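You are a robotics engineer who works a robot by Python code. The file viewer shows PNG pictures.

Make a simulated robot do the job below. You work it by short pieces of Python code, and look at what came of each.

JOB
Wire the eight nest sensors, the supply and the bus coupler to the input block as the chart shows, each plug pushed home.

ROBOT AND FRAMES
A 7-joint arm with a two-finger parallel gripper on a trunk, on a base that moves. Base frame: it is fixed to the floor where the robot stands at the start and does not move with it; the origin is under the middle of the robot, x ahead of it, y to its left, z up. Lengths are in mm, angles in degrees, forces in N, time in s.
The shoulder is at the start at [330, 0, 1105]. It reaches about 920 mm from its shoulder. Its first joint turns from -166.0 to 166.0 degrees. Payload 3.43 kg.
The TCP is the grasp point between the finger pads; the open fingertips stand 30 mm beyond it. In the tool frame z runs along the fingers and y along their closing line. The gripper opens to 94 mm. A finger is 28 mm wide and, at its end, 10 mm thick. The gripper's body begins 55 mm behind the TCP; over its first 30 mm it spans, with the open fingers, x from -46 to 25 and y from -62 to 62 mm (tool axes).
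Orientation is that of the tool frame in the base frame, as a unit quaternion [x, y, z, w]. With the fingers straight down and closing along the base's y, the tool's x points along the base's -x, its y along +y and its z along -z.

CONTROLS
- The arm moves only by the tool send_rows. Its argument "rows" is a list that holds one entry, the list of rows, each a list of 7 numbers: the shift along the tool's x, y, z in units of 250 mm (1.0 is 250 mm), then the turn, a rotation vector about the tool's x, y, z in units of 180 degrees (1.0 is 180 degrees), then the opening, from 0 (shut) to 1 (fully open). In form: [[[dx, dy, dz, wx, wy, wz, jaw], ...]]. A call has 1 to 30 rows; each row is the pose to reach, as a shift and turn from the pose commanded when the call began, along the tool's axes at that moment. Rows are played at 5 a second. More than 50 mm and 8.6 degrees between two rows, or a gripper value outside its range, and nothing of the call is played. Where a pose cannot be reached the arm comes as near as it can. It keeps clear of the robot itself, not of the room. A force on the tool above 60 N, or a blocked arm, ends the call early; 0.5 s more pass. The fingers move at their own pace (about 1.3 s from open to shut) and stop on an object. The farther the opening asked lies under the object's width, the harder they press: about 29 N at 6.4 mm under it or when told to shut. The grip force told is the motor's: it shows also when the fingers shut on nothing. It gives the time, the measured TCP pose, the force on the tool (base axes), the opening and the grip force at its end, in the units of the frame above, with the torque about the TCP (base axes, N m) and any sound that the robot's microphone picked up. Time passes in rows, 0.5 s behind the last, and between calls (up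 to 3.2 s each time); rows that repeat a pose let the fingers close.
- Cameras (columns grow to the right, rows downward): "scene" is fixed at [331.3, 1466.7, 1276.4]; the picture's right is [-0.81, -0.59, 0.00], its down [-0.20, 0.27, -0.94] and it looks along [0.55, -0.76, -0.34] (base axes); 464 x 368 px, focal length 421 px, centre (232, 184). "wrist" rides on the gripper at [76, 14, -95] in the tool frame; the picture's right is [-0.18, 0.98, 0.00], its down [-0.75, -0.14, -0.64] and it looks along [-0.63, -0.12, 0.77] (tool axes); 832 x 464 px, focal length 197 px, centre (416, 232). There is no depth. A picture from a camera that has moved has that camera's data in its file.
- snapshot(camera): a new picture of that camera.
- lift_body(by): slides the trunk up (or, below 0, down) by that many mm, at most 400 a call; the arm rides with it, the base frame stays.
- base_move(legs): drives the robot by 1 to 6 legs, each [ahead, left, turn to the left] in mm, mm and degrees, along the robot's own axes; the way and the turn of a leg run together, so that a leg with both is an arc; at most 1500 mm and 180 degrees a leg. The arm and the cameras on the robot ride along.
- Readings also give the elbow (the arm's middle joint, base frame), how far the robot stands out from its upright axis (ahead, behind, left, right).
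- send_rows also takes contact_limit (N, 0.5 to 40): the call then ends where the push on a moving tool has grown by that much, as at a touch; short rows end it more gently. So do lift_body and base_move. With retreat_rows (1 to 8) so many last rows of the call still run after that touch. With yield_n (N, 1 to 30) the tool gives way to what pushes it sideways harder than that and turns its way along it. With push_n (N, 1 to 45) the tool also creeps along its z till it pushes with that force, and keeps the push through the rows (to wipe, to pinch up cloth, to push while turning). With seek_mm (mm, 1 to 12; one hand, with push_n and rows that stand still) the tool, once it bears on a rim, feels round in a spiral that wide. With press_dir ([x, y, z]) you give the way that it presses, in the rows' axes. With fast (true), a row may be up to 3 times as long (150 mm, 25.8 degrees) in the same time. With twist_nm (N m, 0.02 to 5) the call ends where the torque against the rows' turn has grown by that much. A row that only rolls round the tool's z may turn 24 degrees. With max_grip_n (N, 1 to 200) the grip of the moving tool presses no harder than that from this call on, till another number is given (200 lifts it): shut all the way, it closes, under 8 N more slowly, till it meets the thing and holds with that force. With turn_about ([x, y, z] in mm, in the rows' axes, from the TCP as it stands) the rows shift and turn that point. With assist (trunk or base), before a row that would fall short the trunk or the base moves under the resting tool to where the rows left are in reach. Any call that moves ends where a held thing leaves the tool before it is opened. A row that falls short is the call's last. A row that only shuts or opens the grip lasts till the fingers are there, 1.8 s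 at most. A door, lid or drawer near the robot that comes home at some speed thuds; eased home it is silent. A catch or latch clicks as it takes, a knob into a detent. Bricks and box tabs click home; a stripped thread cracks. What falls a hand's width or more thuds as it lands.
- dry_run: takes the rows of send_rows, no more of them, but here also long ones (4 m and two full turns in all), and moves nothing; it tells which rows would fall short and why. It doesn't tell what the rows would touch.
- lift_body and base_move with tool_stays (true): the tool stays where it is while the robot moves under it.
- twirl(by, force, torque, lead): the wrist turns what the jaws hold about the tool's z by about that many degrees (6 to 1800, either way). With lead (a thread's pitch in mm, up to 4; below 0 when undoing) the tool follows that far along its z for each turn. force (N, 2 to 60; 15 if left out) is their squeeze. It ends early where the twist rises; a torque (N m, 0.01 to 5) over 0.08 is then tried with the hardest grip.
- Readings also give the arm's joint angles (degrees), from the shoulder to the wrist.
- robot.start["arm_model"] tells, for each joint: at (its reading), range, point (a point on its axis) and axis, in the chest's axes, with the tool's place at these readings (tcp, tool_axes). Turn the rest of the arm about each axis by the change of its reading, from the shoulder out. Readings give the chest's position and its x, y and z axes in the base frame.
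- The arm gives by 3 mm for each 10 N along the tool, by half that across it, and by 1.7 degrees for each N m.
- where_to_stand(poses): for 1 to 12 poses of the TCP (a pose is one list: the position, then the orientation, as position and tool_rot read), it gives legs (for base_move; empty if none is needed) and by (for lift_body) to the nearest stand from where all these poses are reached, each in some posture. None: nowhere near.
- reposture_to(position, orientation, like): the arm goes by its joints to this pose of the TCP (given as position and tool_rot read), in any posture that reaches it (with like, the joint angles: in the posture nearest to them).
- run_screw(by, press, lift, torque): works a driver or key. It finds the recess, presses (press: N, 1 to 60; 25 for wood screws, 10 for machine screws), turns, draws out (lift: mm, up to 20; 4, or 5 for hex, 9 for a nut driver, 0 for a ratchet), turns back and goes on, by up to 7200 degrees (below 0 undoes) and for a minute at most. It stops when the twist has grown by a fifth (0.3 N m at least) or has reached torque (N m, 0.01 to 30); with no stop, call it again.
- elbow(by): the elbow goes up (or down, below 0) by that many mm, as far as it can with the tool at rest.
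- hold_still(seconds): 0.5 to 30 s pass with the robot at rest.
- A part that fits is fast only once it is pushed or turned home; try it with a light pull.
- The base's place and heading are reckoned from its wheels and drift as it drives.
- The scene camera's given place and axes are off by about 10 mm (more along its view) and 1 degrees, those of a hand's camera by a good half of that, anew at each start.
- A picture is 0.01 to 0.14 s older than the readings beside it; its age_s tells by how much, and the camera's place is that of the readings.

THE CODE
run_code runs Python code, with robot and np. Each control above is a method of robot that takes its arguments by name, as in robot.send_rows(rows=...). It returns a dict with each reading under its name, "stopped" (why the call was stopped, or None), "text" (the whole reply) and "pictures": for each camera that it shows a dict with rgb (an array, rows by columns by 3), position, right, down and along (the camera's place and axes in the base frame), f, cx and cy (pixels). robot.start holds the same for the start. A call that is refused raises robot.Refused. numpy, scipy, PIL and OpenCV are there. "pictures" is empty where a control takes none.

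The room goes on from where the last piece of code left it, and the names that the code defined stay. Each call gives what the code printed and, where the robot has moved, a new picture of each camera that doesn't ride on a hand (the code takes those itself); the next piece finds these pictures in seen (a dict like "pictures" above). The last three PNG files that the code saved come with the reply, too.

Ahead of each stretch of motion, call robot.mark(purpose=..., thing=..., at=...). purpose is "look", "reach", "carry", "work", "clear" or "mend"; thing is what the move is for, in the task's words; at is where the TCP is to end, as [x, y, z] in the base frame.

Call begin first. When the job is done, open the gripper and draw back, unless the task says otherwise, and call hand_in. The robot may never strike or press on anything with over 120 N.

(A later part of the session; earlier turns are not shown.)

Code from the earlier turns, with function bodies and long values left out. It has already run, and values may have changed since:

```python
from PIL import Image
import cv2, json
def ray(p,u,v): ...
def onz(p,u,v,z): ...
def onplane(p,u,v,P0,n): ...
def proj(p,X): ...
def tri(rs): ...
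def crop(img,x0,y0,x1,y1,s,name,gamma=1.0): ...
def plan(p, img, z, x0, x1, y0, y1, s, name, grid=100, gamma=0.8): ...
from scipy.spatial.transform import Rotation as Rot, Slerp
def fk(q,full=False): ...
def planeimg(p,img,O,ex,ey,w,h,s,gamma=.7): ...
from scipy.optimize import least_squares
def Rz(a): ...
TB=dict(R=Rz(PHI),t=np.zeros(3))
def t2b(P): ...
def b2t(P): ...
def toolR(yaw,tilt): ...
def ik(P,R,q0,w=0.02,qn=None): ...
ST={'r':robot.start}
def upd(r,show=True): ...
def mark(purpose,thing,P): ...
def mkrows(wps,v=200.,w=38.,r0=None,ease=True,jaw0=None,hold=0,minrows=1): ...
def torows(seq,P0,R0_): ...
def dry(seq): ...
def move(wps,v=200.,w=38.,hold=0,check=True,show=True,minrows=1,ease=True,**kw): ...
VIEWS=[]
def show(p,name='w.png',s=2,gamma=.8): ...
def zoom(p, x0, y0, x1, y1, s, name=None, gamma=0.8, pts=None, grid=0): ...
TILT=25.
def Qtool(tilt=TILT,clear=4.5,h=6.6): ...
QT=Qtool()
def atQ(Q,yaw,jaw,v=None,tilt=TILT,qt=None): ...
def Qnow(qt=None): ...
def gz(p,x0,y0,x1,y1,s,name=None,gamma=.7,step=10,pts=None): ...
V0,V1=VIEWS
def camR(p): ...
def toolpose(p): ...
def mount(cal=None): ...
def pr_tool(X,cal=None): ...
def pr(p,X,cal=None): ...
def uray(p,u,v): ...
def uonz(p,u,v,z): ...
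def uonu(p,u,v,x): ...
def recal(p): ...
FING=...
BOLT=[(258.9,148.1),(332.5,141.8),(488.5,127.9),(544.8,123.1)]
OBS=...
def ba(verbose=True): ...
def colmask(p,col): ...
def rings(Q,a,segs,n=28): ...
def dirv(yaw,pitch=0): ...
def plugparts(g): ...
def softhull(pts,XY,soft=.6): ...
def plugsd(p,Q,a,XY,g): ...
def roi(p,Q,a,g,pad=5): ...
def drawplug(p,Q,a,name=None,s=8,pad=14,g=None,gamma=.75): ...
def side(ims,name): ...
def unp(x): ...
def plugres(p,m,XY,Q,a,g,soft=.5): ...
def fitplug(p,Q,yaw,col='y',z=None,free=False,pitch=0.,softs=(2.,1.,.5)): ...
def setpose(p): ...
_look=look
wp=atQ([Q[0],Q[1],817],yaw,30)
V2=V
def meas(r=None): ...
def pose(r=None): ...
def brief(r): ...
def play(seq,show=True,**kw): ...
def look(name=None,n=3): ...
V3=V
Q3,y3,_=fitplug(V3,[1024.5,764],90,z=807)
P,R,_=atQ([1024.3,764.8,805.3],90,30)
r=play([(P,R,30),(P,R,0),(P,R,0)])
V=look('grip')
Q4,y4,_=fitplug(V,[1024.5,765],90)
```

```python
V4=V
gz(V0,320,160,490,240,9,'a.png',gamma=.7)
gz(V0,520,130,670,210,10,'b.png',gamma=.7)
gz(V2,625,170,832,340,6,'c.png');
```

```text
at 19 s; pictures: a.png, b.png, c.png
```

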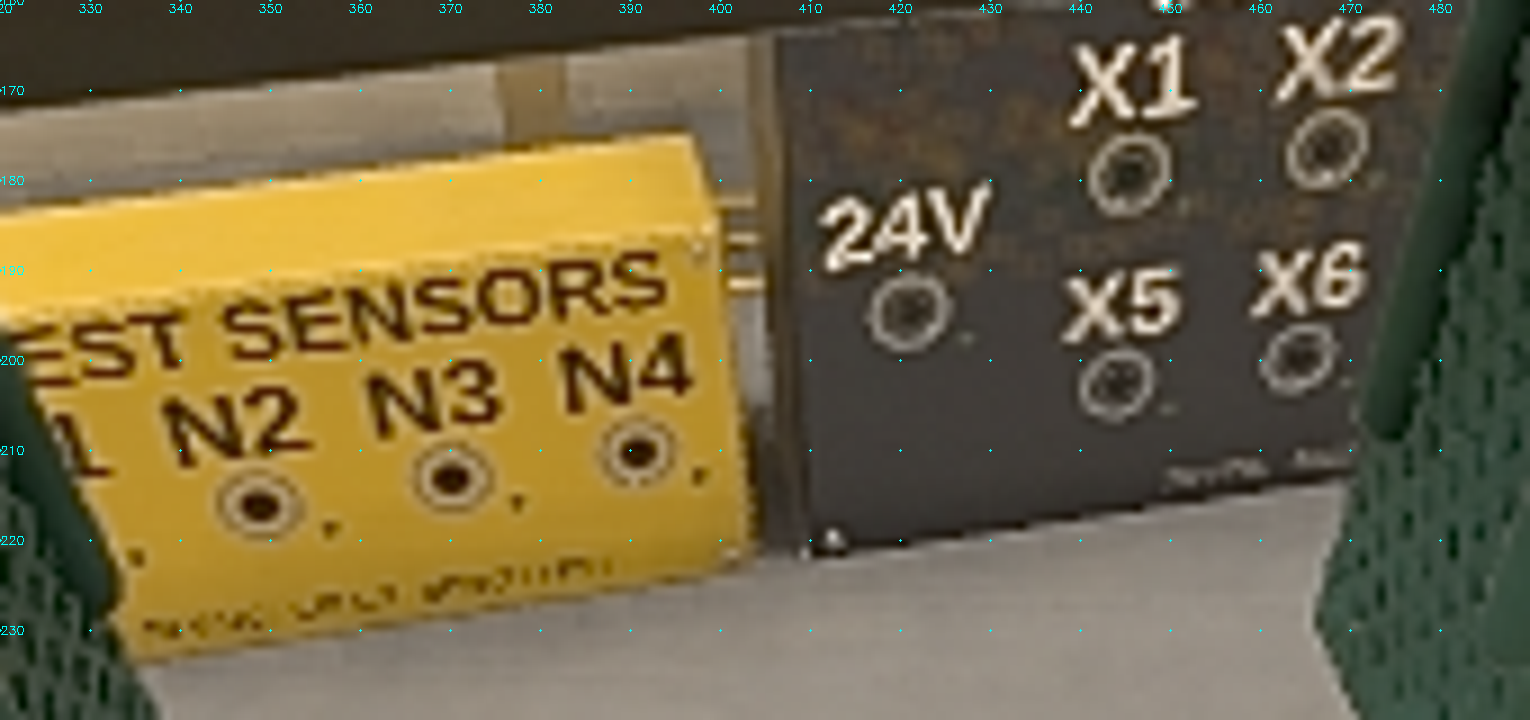

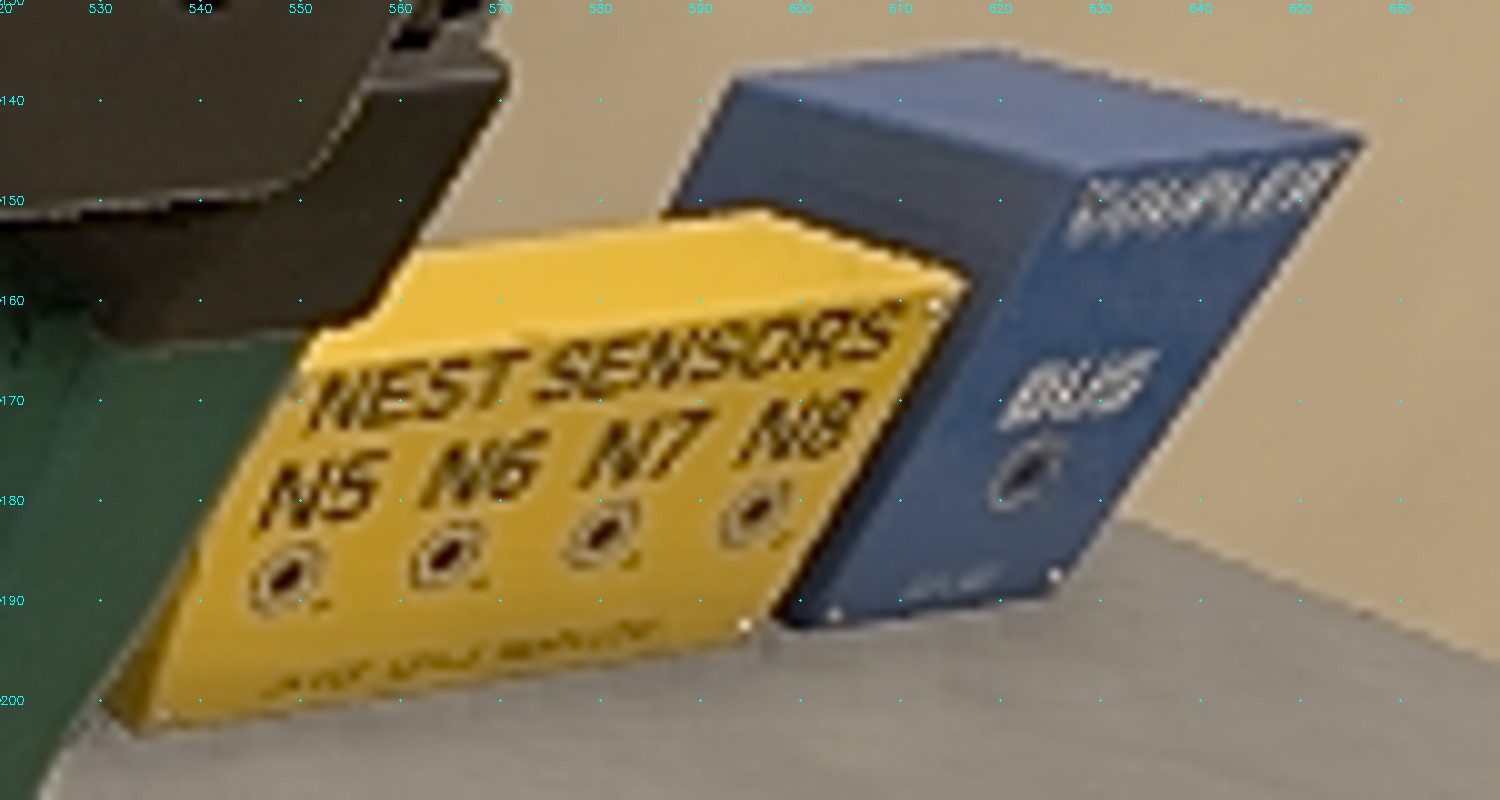

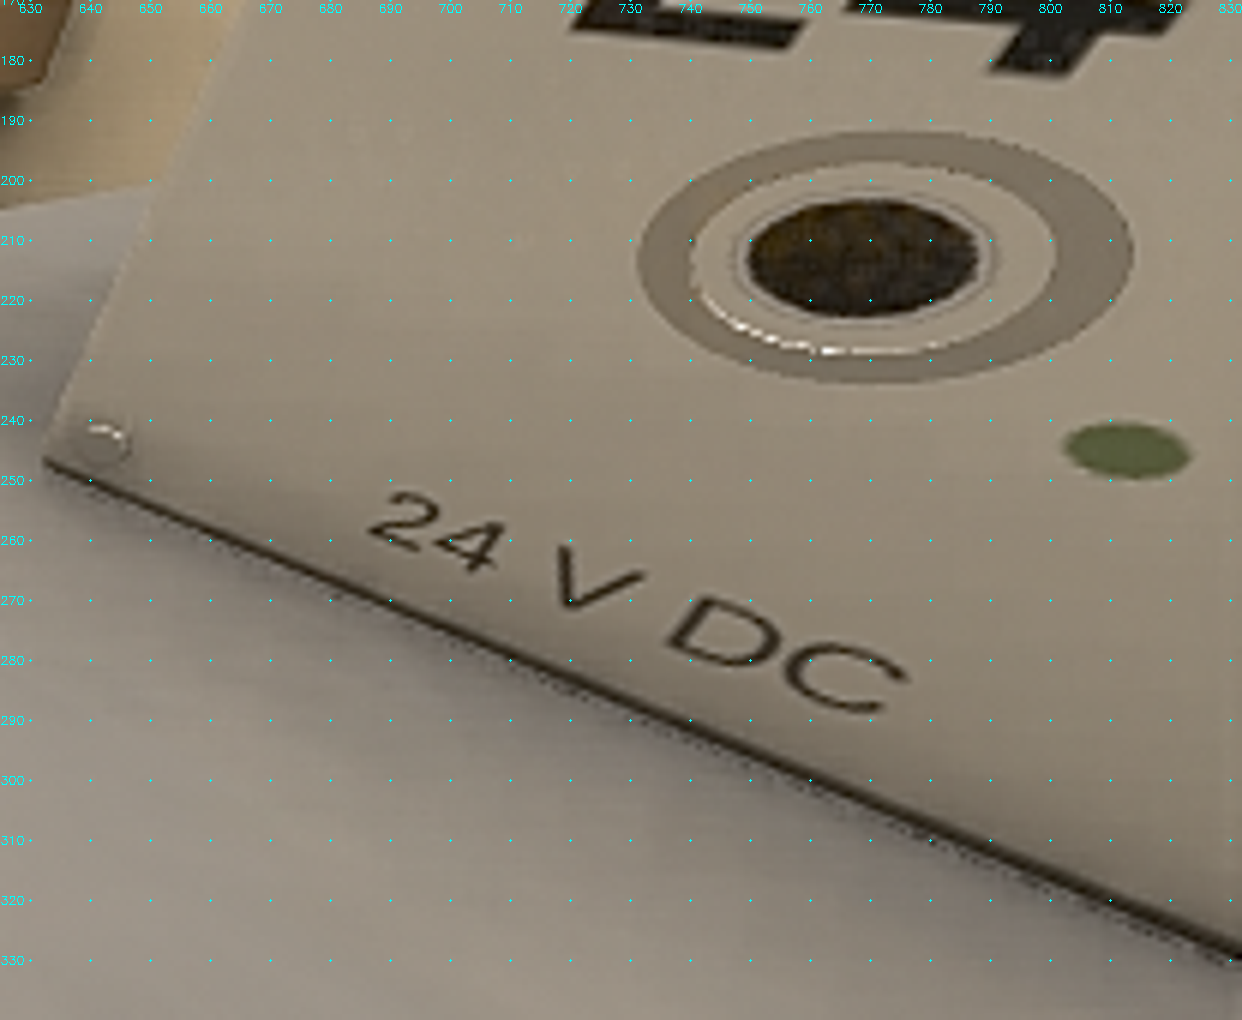

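```python
OBS['SUP']=[(1,708.6,324.8),(2,768.2,212.9)]
OBS['SUPled']=[(1,739.3,360.2),(2,812.6,245)]
OBS['supscrew']=[(1,615.8,317.5),(0,274.8,241),(2,642.5,244)]
OBS['supcorner']=[(1,607.8,317),(2,631.8,246.3)]
CAL,PT=ba();print({k:v.round(1) for k,v in PT.items()})
for v_ in VIEWS: recal(v_)
for n,(u,v) in dict(a=(335,233.7),b=(403.5,222.6),c=(410,222.2),d=(470,213.8),e=(534,203.2),f=(595,193.8),g=(600,193),h=(625,189.4)).items(): print(n,uonz(V0,u,v,799).round(1))
SP0=dict(N2=(348.8,216.2),N3=(370.2,213.2),N4=(390.8,210.2),I24=(421,194.6),X1=(445.5,179.3),X2=(467.5,176.4),X5=(444,202.6),X6=(464.2,199.7),N5=(548.8,187.8),N6=(564.7,185.6),N7=(580.3,183.4),N8=(595.5,181.4),BUS=(622.4,177.3))
for n,(u,v) in SP0.items(): print(n,uonu(V0,u,v,1197).round(1))
```

```text
cal [ 3.03 -2.9   4.32  0.09  0.51  0.62] [0.48 0.43 0.71 0.08 0.12 0.15]
fing [  2.24  13.82  30.14  21.85 -64.13  23.06  41.97]
res [-1.4  0.8 -2.3  0.8  1.6 -0.7  0.8 -0.   3.5 -0.4 -1.   0.3 -1.9  0.1
 -0.9 -0.3  0.9 -0.7  1.3  0.6 -1.2  0.5 -0.4 -0.6  1.1  0.2 -0.4 -0.6
  1.3  0.1 -0.1  0.1  0.4 -0.3 -0.1 -0.1  0.2  0.1 -0.2 -0.1  0.6  0.4
 -0.5 -0.3 -0.5 -0.2  0.4  0.1]
{'Y1Lrear': array([1024.5,  732.1,  808.1]), 'Y1Lboot': array([1024.5,  722.8,  807.7]), 'supscrew': array([1198. ,  719.9,  806.6]), 'SUP': array([1196.3,  681.1,  845.5]), 'SUPled': array([1196.6,  666.1,  835.5]), 'supcorner': array([1197.9,  725. ,  801.6])}
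a [1201.9  590.3  799. ]
b [1206.3  423.   799. ]
c [1204.   406.7  799. ]
d [1202.2  246.6  799. ]
e [1207.8   55.9  799. ]
f [1210.3 -143.1  799. ]
g [1210.7 -160.5  799. ]
h [1210.5 -247.2  799. ]
N2 [1197.   546.1  845.6]
N3 [1197.   498.1  845.8]
N4 [1197.   450.6  846.3]
I24 [1197.   378.1  876.6]
X1 [1197.   321.8  906.5]
X2 [1197.   270.4  907.1]
X5 [1197.   322.   847.2]
X6 [1197.   270.8  847.6]
N5 [1197.    40.1  848.7]
N6 [1197.    -6.4  848.8]
N7 [1197.   -53.1  849. ]
N8 [1197.   -99.9  848.8]
BUS [1197.  -184.3  850.2]
at 19 s; pictures: none, as the robot has not moved
```

```python
wps=[atQ([1030,755,840],88,0),atQ([1125,605,852],5,0),atQ([1166,594,845.5],0,0,80)]
mark('carry','sensor cable plug to N1',wps[-1][0])
r=move(wps,v=170)
V=look('preN1');show(V);gz(V,360,170,460,300,8,'a.png');
```

```text
t 22.6 Q [1165.8  593.3  846.3] F [0.5 0.5 0.2] M [ 0.    0.01 -0.01] w 13.2 ff 29.2 q [-79, 60, 84, 68, -66, -59, 14] stop: None 
view 5 cam-cmd [-1.  -0.9  0.8] [ 0.28 -0.31 -0.19] read-cmd [-0.2 -0.6  0.7]
at 23 s; pictures: scene, w.png, a.png
```

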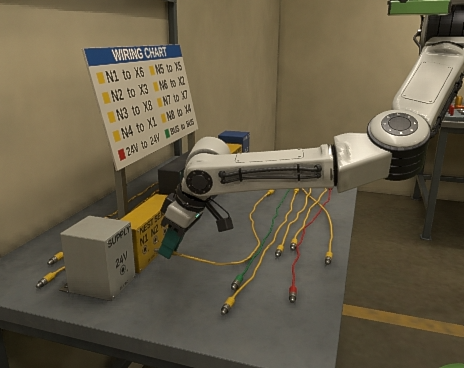

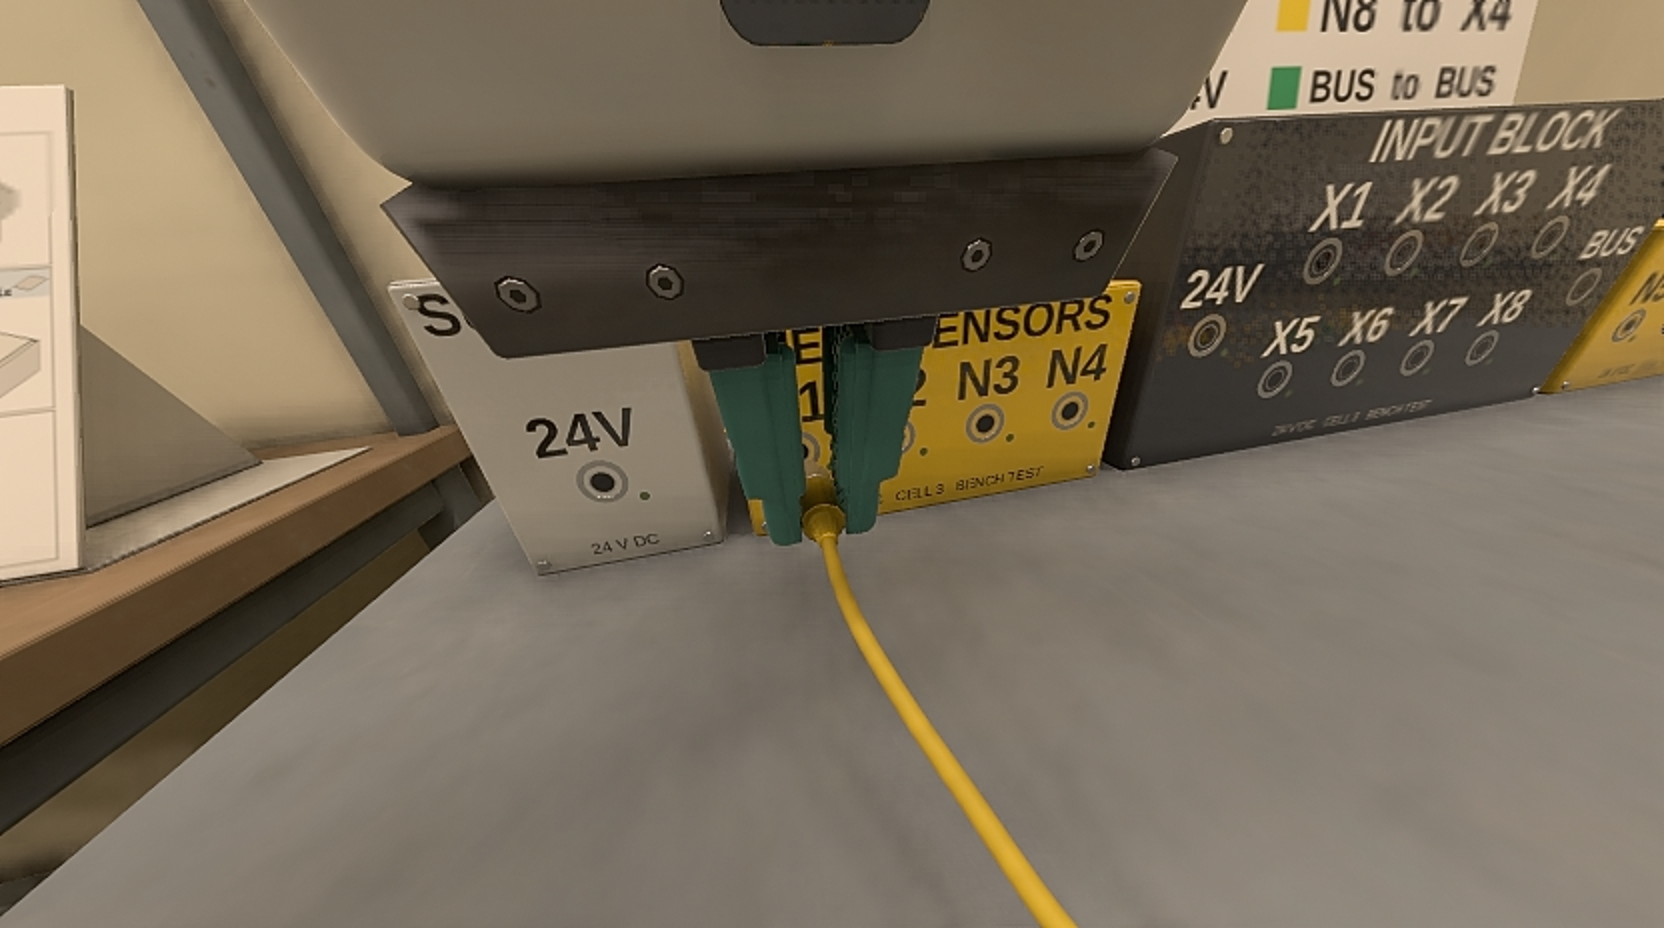

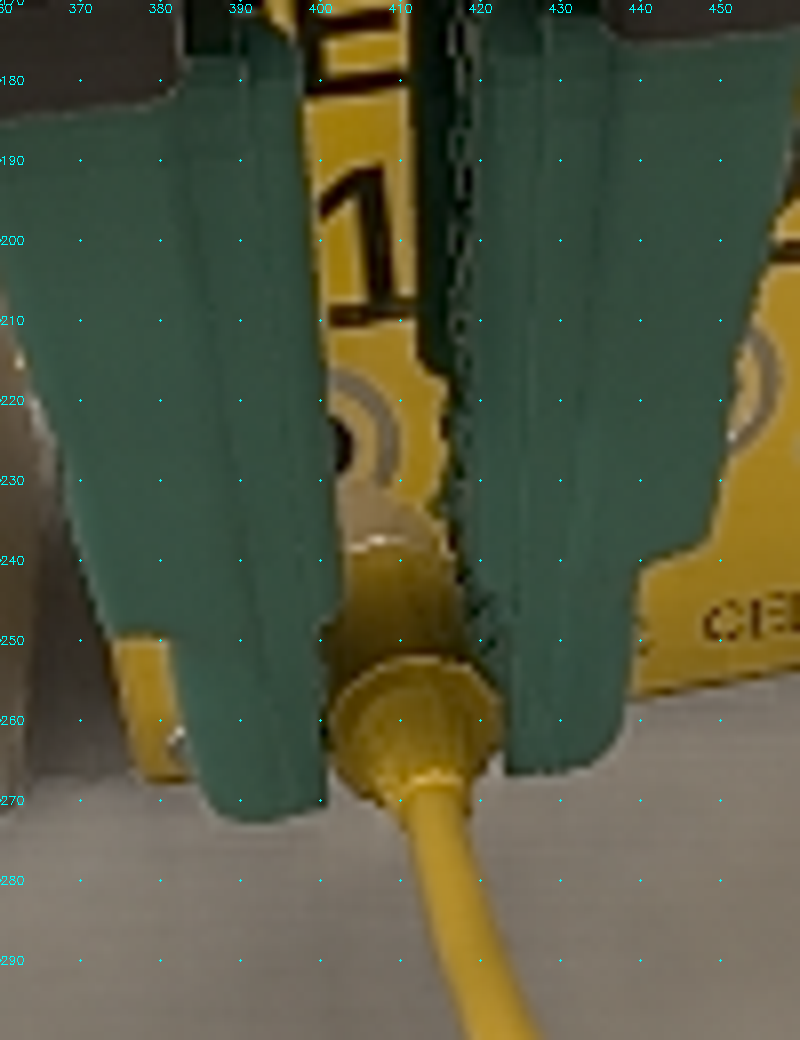

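```python
V5=V
def face(p,U,v0,v1,z0,z1,s,gamma=.8):
    # rectified picture of the plane u=U; left = high v
    a=v1-(np.arange(int((v1-v0)*s))+.5)/s;b=z1-(np.arange(int((z1-z0)*s))+.5)/s
    A,B=np.meshgrid(a,b);P=np.stack([np.full_like(A,U),A,B],-1)
    uv=pr(p,P.reshape(-1,3)).reshape(*A.shape,2).astype(np.float32)
    o=cv2.remap(np.ascontiguousarray(p['img'][::-1,::-1]),uv[...,0]-.5,uv[...,1]-.5,cv2.INTER_CUBIC)
    return o if gamma is None else (255*(np.clip(o,0,255)/255)**gamma).astype(np.uint8).copy()
from scipy.ndimage import map_coordinates
def fingermask(p):
    im=p['img'][::-1,::-1];R_,G_,B_=im[...,0],im[...,1],im[...,2]
    m=(G_>R_*1.12)&(G_<110)
    m=cv2.morphologyEx(m.astype(np.uint8),cv2.MORPH_CLOSE,np.ones((3,3),np.uint8))
    return cv2.dilate(m,np.ones((3,3),np.uint8))>0
def fitring(p,X,rng=5.,extra=None,rmax=12.):
    """centre of a socket's rings (radial symmetry), on the plane u=X[0]"""
    g=p['img'][::-1,::-1].mean(2)+0.;bl=p['img'][::-1,::-1][...,2];occ=fingermask(p).astype(np.float32)
    if extra is not None: occ=np.maximum(occ,extra)
    rr=np.arange(1.5,rmax,.5);tt=np.linspace(0,2*np.pi,48,endpoint=False)
    off=np.stack([0*rr[:,None]*tt,rr[:,None]*np.cos(tt),rr[:,None]*np.sin(tt)],-1)
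    def cost(d):
        uv=pr(p,np.array(X)+[0,d[0],d[1]]+off)-.5;c=[uv[...,1],uv[...,0]]
        w_=1-map_coordinates(occ,c,order=1);tot=0;ex=0
        for im in(g,bl):
            a=map_coordinates(im,c,order=1);mu=(a*w_).sum(1)/(w_.sum(1)+1e-6);m0=(a*w_).sum()/(w_.sum()+1e-6)
            ex+=(w_*(a-mu[:,None])**2).sum();tot+=(w_*(a-m0)**2).sum()
        return ex/(tot+1e-6)
    G=[(a,b) for a in np.arange(-rng,rng+.1,1.) for b in np.arange(-rng,rng+.1,1.)]
    d0=G[int(np.argmin([cost(d) for d in G]))]
    from scipy.optimize import minimize
    s=minimize(cost,d0,method='Nelder-Mead',options=dict(xatol=.02,fatol=1e-5,initial_simplex=np.array(d0)+[[0,0],[.5,0],[0,.5]]))
    return np.array(X)+[0,*s.x],s.fun
SOC={n:uonu(V0,u,v,1200) for n,(u,v) in SP0.items()}
SOC['SUP']=np.array([1200,682,845.]);SOC['N1']=SOC['N2']+[0,48,0]
for n,b,k in(('X3','X2',1),('X4','X2',2),('X7','X6',1),('X8','X6',2)): SOC[n]=SOC[b]+[0,-52*k,0]
SOC['IBUS']=SOC['I24']+[0,-268,0]
for vi,names in((0,list(SP0)),(5,['SUP','N3','N4','I24','X1','X2','X3','X4','X5','X6','X7','X8','IBUS','N5']),(1,['SUP']),(2,['SUP']),(3,['SUP'])):
    for n in names:
        X,c=fitring(VIEWS[vi],SOC[n],rng=7);print(vi,n,X.round(1),round(c,2))
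        if c<.45:
            OBS.setdefault(n,[]);OBS[n]=[o for o in OBS[n] if o[0]!=vi]+[(vi,*pr(VIEWS[vi],X))]
Image.fromarray(np.vstack([face(V5,1200,330,740,790,960,3.5),face(V5,1200,10,420,790,960,3.5)])).save('a.png')
```

```text
0 N2 [1200.   546.7  843.5] 0.04
0 N3 [1200.   498.4  843.8] 0.04
0 N4 [1200.   450.3  844. ] 0.05
0 I24 [1200.   377.4  874.7] 0.08
0 X1 [1200.   320.6  905. ] 0.1
0 X2 [1200.   268.9  905.5] 0.14
0 X5 [1200.   320.6  845. ] 0.09
0 X6 [1200.   268.9  845.5] 0.1
0 N5 [1200.    37.1  846.7] 0.12
0 N6 [1200.    -9.8  847. ] 0.15
0 N7 [1200.   -57.4  847. ] 0.12
0 N8 [1200.  -104.2  847.4] 0.13
0 BUS [1200.  -190.3  848.3] 0.05
5 SUP [1200.   684.9  844.7] 0.03
5 N3 [1200.  498.  845.] 0.02
5 N4 [1200.   449.8  845.1] 0.03
5 I24 [1200.   376.8  875.5] 0.1
5 X1 [1200.   320.2  905.7] 0.13
5 X2 [1200.   268.8  905.7] 0.13
5 X3 [1200.   217.4  905.6] 0.22
5 X4 [1200.   166.4  905.6] 0.15
5 X5 [1200.   320.1  845.4] 0.09
5 X6 [1200.   268.7  845.5] 0.1
5 X7 [1200.   217.4  845.6] 0.1
5 X8 [1200.   166.3  845.7] 0.13
5 IBUS [1200.   110.7  875.7] 0.14
5 N5 [1200.    39.6  845.6] 0.17
1 SUP [1200.   682.3  843. ] 0.02
2 SUP [1200.   682.2  844.3] 0.03
3 SUP [1200.   682.1  843.4] 0.17
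at 23 s; pictures: a.png
```

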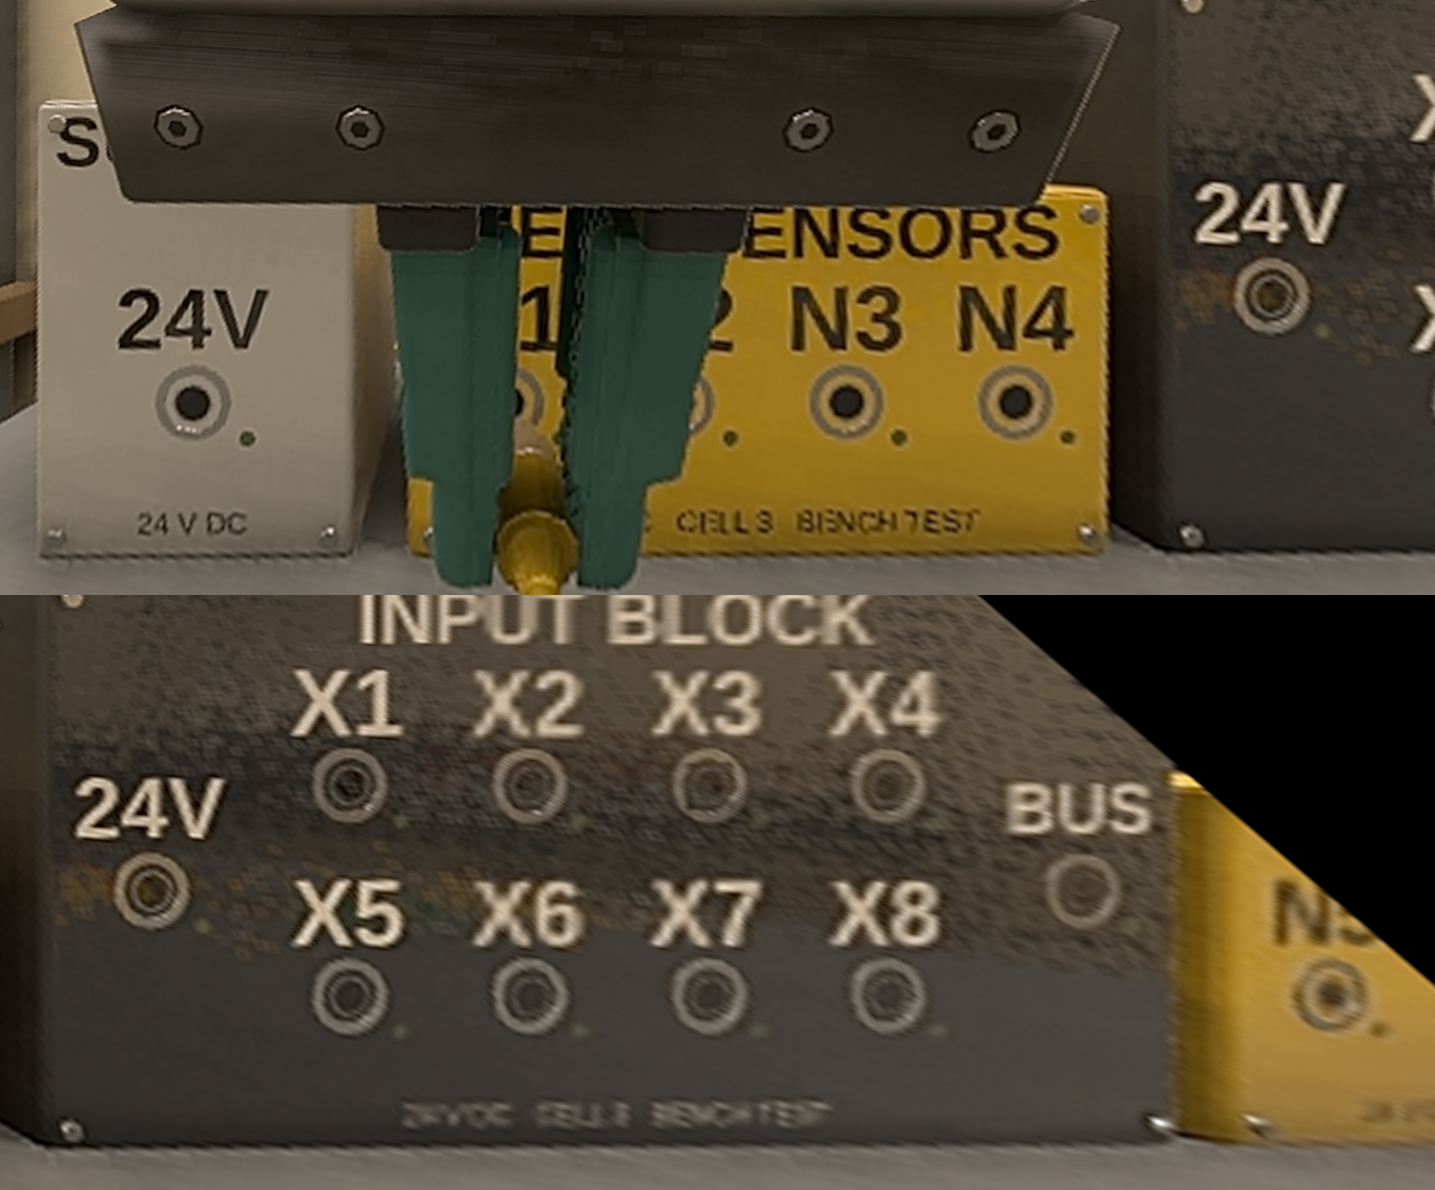

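```python
def socmodel(m):
    U0,k,z0,dz,vN1,dN,vX,dX,dI,vN5,vS,vB=m
    d={'SUP':(vS,z0),'BUS':(vB,z0),'I24':(vX+dI,z0+dz/2),'IBUS':(vX-3*dX-dI,z0+dz/2)}
    for i in range(4):
        d['N%d'%(i+1)]=(vN1-i*dN,z0);d['N%d'%(i+5)]=(vN5-i*dN,z0);d['X%d'%(i+1)]=(vX-i*dX,z0+dz);d['X%d'%(i+5)]=(vX-i*dX,z0)
    return {n:np.array([U0+k*(300-v)/1000,v,z]) for n,(v,z) in d.items()}
SM=np.array([1200,0,845,60,594,48,320,52,57,37,683,-192.])
for n in('Y1Lrear','Y1Lboot'): OBS.pop(n,None)
def ba2(verbose=True,fvar=False):
    global CAL,SM,SOC
    sn=list(socmodel(SM));names=[n for n in OBS if n not in sn and len(OBS[n])>1]
    vids=sorted({o[0] for n in OBS for o in OBS[n]});TP={i:toolpose(VIEWS[i]) for i in vids}
    X0=[tri([uray(VIEWS[i],u,v) for i,u,v in OBS[n]])[0] for n in names]
    nv=len(vids);o1=13+12;o2=o1+6*nv
    def f(x,split=False):
        cal=x[:6];dl,hw,tz,bx,bz,b1,b2=x[6:13];res=[cal[:3]/6,cal[3:]/0.6,[(dl-1)/2,(hw-14)/.4,(tz-30)/.3,(bx-25)/5]]
        for w_,sy,sx,uv in FING: res.append((pr_tool([sx*hw,sy*(w_/2+dl),tz],cal)-uv)/.8)
        res.append(((pr_tool([[bx,b2,bz],[bx,b1,bz],[bx,-b1,bz],[bx,-b2,bz]],cal)-np.array(BOLT))/.4).ravel())
        pts=socmodel(x[13:o1]);pts.update({n:x[o2+3*k:o2+3*k+3] for k,n in enumerate(names)})
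        dv=x[o1:o2].reshape(-1,6);res+= [(dv[:,:3]/.7).ravel(),(dv[:,3:]/.15).ravel()]
        ob=[]
        for j,i in enumerate(vids):
            P,R=TP[i];P=P+dv[j,:3];R=Rot.from_rotvec(np.radians(dv[j,3:])).as_matrix()@R
            L=[(pts[n],o[1:]) for n in pts if n in OBS for o in OBS[n] if o[0]==i]
            if L: ob.append(((pr_tool((np.array([l[0] for l in L])-P)@R,cal)-np.array([l[1] for l in L]))/.35).ravel())
        if split: return ob
        return np.concatenate(res+ob)
    s=least_squares(f,np.r_[CAL,2,14,30,22,-64,23,42,SM,np.zeros(6*nv),np.ravel(X0)],loss='soft_l1',f_scale=2.)
    sd=np.sqrt(np.diag(np.linalg.pinv(s.jac.T@s.jac)))
    CAL=s.x[:6];SM=s.x[13:o1];SOC=socmodel(SM)
    for v_ in VIEWS: recal(v_)
    if verbose:
        print('cal',CAL.round(2),sd[:6].round(2));print('fing',s.x[6:13].round(2));print('SM',SM.round(1),sd[13:o1].round(1))
        for j,(i,o) in enumerate(zip(vids,f(s.x,True))): print(i,s.x[o1+6*j:o1+6*j+6].round(2),'rms px %.2f'%(.35*np.sqrt(np.mean(o**2))))
np.set_printoptions(suppress=True,linewidth=160)
ba2()
X,c=fitring(V5,SOC['N1'],rng=3);print('N1',SOC['N1'].round(1),X.round(1),c)
for n in('N3','N4','SUP'): print(n,(fitring(V5,SOC[n],rng=2)[0]-SOC[n]).round(1))
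def drawhand(p,qt=None,pitch=0,yaw=0,**k):
    P,R=toolpose(p);th=np.radians(TILT+pitch);a=np.array([-np.cos(th),np.sin(np.radians(yaw)),np.sin(th)])
    return drawplug(p,P+R@(QT if qt is None else qt),R@a,**k)
side([drawhand(V4,s=12,pad=12),drawhand(V5,s=12,pad=12)],'a.png')
```

```text
cal [ 2.84 -3.86  4.85 -0.09  0.46  0.24] [0.54 0.46 0.74 0.09 0.15 0.17]
fing [  1.98  13.84  30.05  23.6  -64.55  22.2   40.46]
SM [1201.4   13.9  845.1   60.   595.3   47.9  322.    51.9   56.8   36.6  682.9 -195.4] [1.7 4.1 0.9 0.3 1.1 0.4 1.2 0.3 0.5 2.4 0.9 4. ]
0 [ 0.18 -0.39 -0.02 -0.05 -0.03 -0.09] rms px 0.05
1 [-0.39 -0.    0.03  0.02  0.04  0.01] rms px 0.09
2 [ 0.22  0.34 -0.05 -0.02 -0.01  0.03] rms px 0.09
3 [ 0.02  0.36  0.82 -0.03 -0.1   0.05] rms px 0.07
5 [-0.05 -0.31 -0.77 -0.07  0.01 -0.05] rms px 0.06
N1 [1197.3  595.3  845.1] [1197.3  596.   846. ] 0.15159167349338531
N3 [0.  0.5 0.7]
N4 [0.  0.6 0.7]
SUP [0.  0.5 0.9]
at 23 s; pictures: a.png
```

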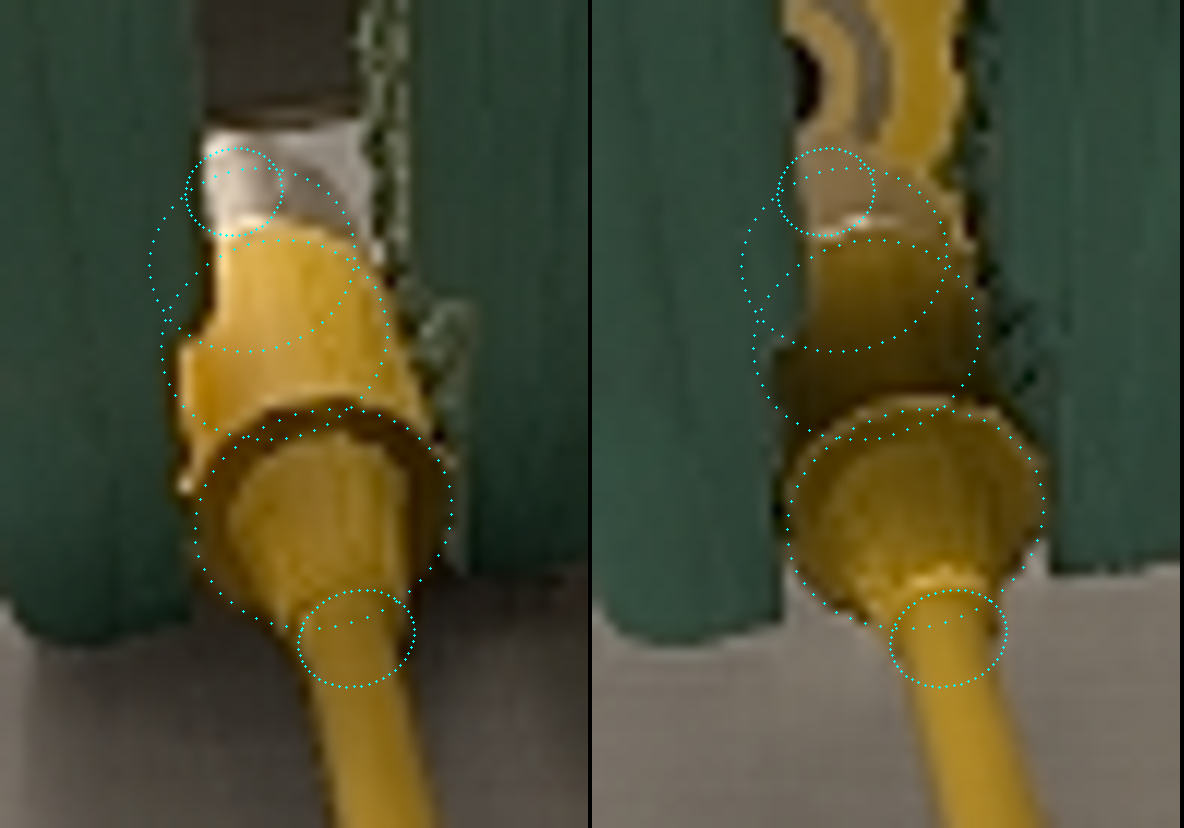

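```python
FY=0.8
th=np.radians(TILT);AT=np.array([-np.cos(th),0,np.sin(th)]);UT=np.array([-np.sin(th),0,-np.cos(th)]);YT=np.array([0,1.,0])
def viewoff(p,names,rng=2.5,add=True):
    ds=[]
    for n in names:
        X,c=fitring(p,SOC[n],rng=rng);print('  ',n,(X-SOC[n]).round(1),round(c,2),end=';')
        if c<.3:
            ds.append(X-SOC[n])
            if add and c<.2: OBS[n]=[o for o in OBS.get(n,[]) if o[0]!=p['id']]+[(p['id'],*pr(p,X))]
    print();return np.median(ds,0)
def target(p,sock,off,qt):
    """commanded Q that puts the plug's shoulder at the socket mouth"""
    P,R=toolpose(p);Qc=P+R@qt;Pc,Rc=p['cmd'];Qk=Pc+Rc@QT
    return Qk+(SOC[sock]+off-Qc)
off=viewoff(V5,['SUP','N1','N3','N4'])
qt=QT+UT*.6+AT*.6-YT*.3
T=target(V5,'N1',off,qt);print(T.round(1))
A=dirv(FY)
mark('work','sensor cable plug into N1',atQ(T,FY,0)[0])
r=move([atQ(T-A*16,FY,0,40),atQ(T+A*1,FY,0,10)],contact_limit=7.,ease=False)
print(r['text'])
V=look('insN1');side([drawhand(V,s=10,pad=30)],'a.png')
```

```text
SUP [0.  0.5 0.9] 0.03;   N1 [0.  0.7 0.9] 0.15;   N3 [0.  0.5 0.7] 0.03;   N4 [0.  0.6 0.7] 0.03;
[1197.6  597.   844.4]
t 25.2 Q [1192.7  596.7  844.6] F [-1.  -2.4  0. ] M [-0.05  0.05 -0.09] w 13.2 ff 29.2 q [-73, 61, 81, 60, -67, -59, 15] stop: stopped in row 9: the force on the tool changed by as much as was asked; the commanded pose now lies on the row's line, as far along as the tool got {'stopped in row 9': "the force on the tool changed by as much as was asked; the commanded pose now lies on the row's line, as far along as the tool got"}
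time_s: 25.2
position: [926.7, 921.8, 871.3]
tool_rot: [-0.155, 0.965, 0.033, 0.21]
force: [-0.2, -2.6, 0.0]
ft_torque: [-0.06, 0.03, -0.09]
width: 13.2
finger_force: 29.2
joint angles: [-73.2, 60.8, 81.4, 60.2, -66.8, -58.7, 15.0]
elbow: [549.7, 751.4, 1110.1]
joints allow a turn about the tool's z of: [160.0, -200.0]
trunk travel left (down, up): [-483.0, 127.0]
robot x, y, heading: [202.7, 328.9, 17.7]
stands out: [894.0, 450.0, 456.0, 341.0]
chest position: [520.8, 426.3, 1288.4]
chest axes: [[0.9515, 0.3076, -0.0001], [-0.3076, 0.9515, -0.0001], [0.0001, 0.0001, 1.0]]
stopped in row 9: the force on the tool changed by as much as was asked; the commanded pose now lies on the row's line, as far along as the tool got
view 6 cam-cmd [-0.1 -1.  -0.4] [ 0.   -0.06  0.02] read-cmd [0. 0. 0.]
at 25 s; pictures: scene, a.png
```

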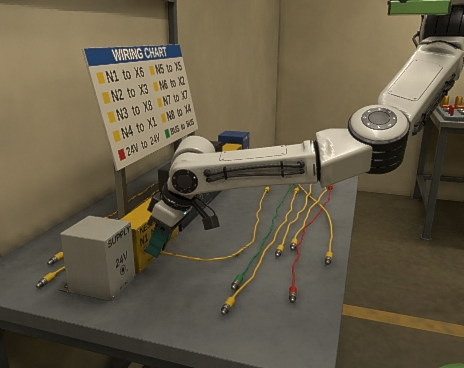

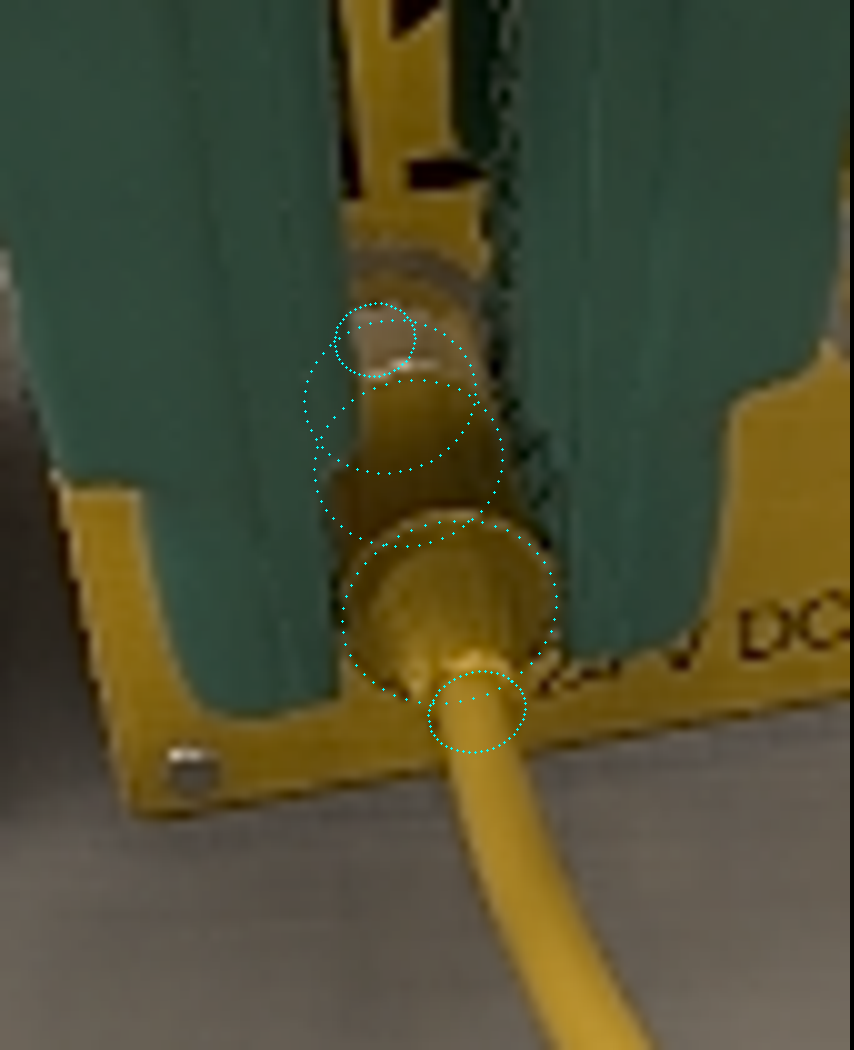

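```python
T=T+[0,-.6,0]
r=move([atQ(T+A*5,FY,0,8)],contact_limit=22.,ease=False)
print(r['text'])
V=look('homeN1');side([drawhand(V,s=10,pad=30)],'a.png')
sc=robot.snapshot(camera='scene')['pictures']['scene'];crop(sc['rgb'],120,200,220,290,10,'b.png',.7)
```

```text
t 30.2 Q [1199.4  597.4  843.4] F [-16.7  -4.    2.4] M [-0.1   0.22 -0.1 ] w 13.2 ff 29.1 q [-72, 61, 81, 59, -66, -58, 15] stop: None {'heard': 'snap'}
time_s: 30.2
position: [932.9, 924.2, 870.1]
tool_rot: [-0.156, 0.965, 0.038, 0.21]
force: [-14.7, -8.9, 2.4]
ft_torque: [-0.16, 0.18, -0.1]
width: 13.2
finger_force: 29.1
joint angles: [-71.9, 60.9, 80.9, 59.0, -66.5, -58.4, 15.0]
elbow: [555.4, 753.8, 1112.0]
joints allow a turn about the tool's z of: [160.0, -200.0]
trunk travel left (down, up): [-483.0, 127.0]
robot x, y, heading: [202.6, 328.9, 17.7]
stands out: [900.0, 450.0, 453.0, 341.0]
chest position: [520.2, 426.2, 1288.6]
chest axes: [[0.9514, 0.308, 0.0003], [-0.308, 0.9514, 0.0], [-0.0003, -0.0001, 1.0]]
heard: snap
view 7 cam-cmd [-4.3 -0.1 -0.1] [ 0.27  0.39 -0.12] read-cmd [-3.   0.7 -0.8]
at 31 s; pictures: scene, a.png, b.png
```

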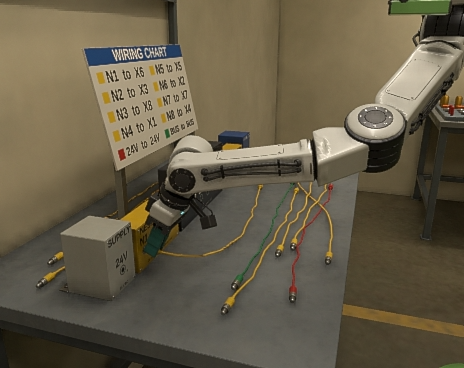

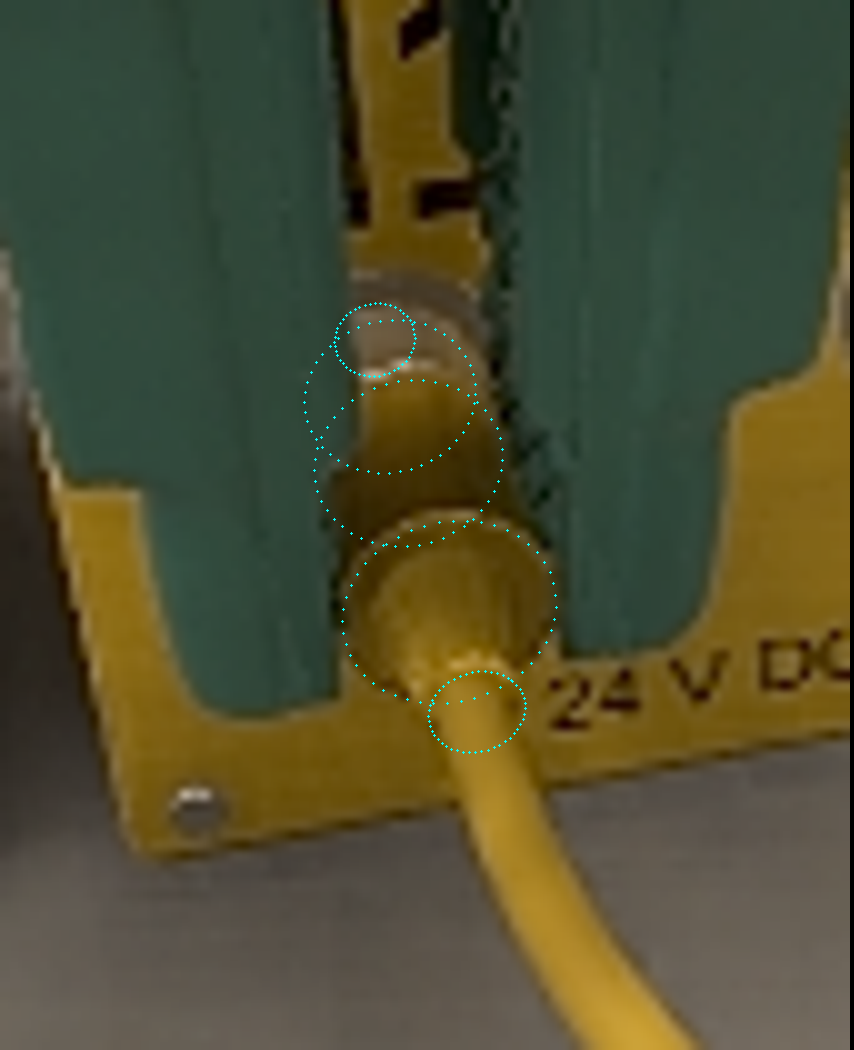

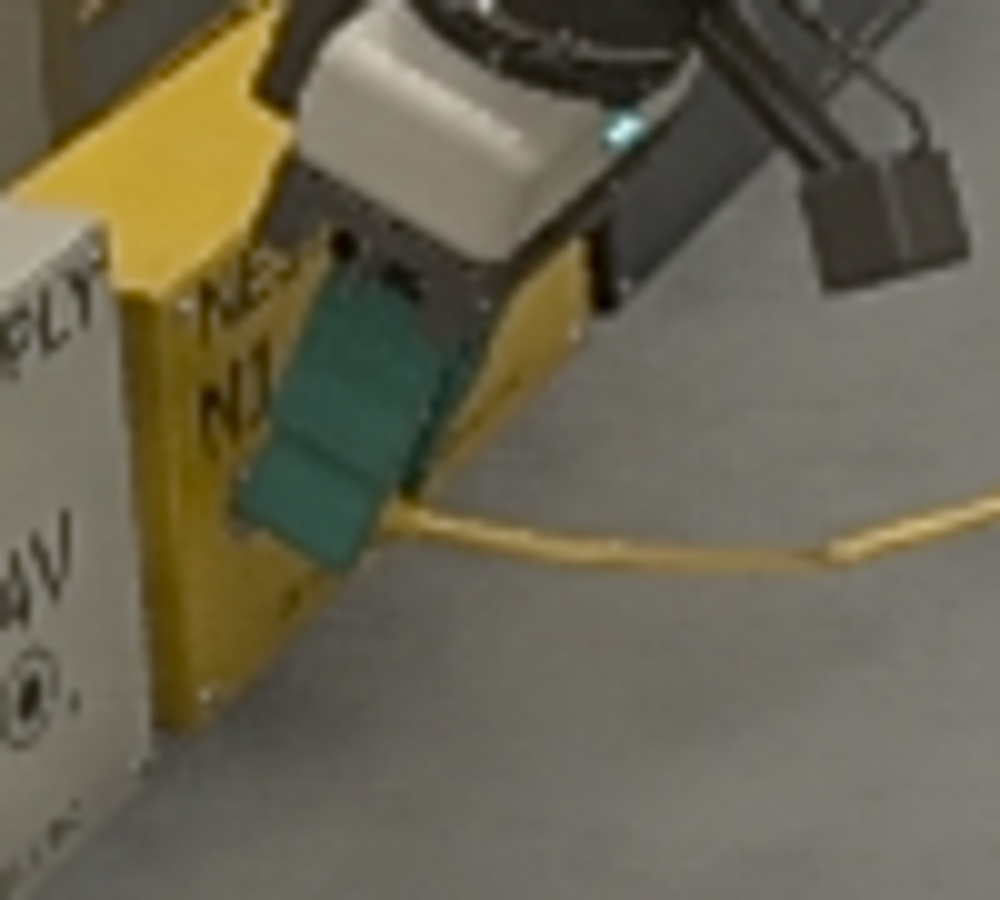

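```python
T=T+[0,-.6,0]
P,R,_=atQ(T+A*.2,FY,0)
r=play([(P,R,0)]*3)
V=look('pullN1');print(viewoff(V,['SUP','N3','N4']));print((toolpose(V)[0]+toolpose(V)[1]@qt).round(1),SOC['N1'])
```

```text
t 31.3 Q [1199.4  597.3  843.4] F [-2.1 -2.1 -0.9] M [-0.03  0.02 -0.07] w 13.2 ff 28.7 q [-72, 61, 81, 60, -66, -58, 15] stop: None {'mean force': [-1.2, -1.3, 0.74]}
view 8 cam-cmd [ 1.2  0.5 -0.7] [ 0.57 -0.22 -0.01] read-cmd [ 1.6  1.3 -1.1]
   SUP [0.  0.8 0.2] 0.03;   N3 [0.  2.6 0.3] 0.04;   N4 [0.  3.3 0.4] 0.03;
[0.         2.64500961 0.33114976]
[1199.7  596.3  844.4] [1197.25845887  595.31026507  845.14759131]
at 31 s; pictures: scene
```

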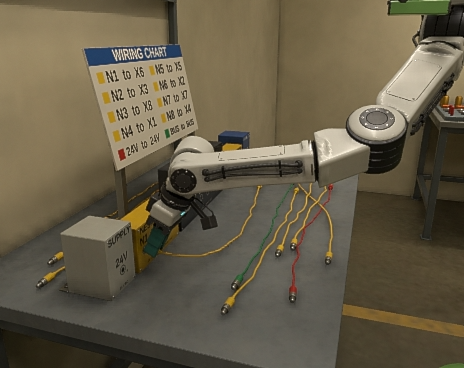

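```python
P,R,_=atQ(T-A*1.1,FY,0)
r=play([(P,R,0)]*3)
V=look('pullN1');print(viewoff(V,['SUP','N3','N4']))
```

```text
t 32.0 Q [1199.5  597.3  843.4] F [ 3.7 -0.  -2.4] M [-0.01 -0.01  0.  ] w 13.2 ff 28.7 q [-73, 61, 81, 60, -66, -58, 14] stop: None {'mean force': [2.32, 0.73, -1.83]}
view 9 cam-cmd [ 1.  -0.2 -0.5] [ 0.68 -0.36  0.11] read-cmd [ 2.8  1.2 -1.2]
   SUP [ 0.   1.1 -0.3] 0.04;   N3 [ 0.   1.  -0.2] 0.05;   N4 [ 0.   1.2 -0.2] 0.04;
[ 0.          1.088687   -0.19577514]
at 32 s; pictures: scene
```

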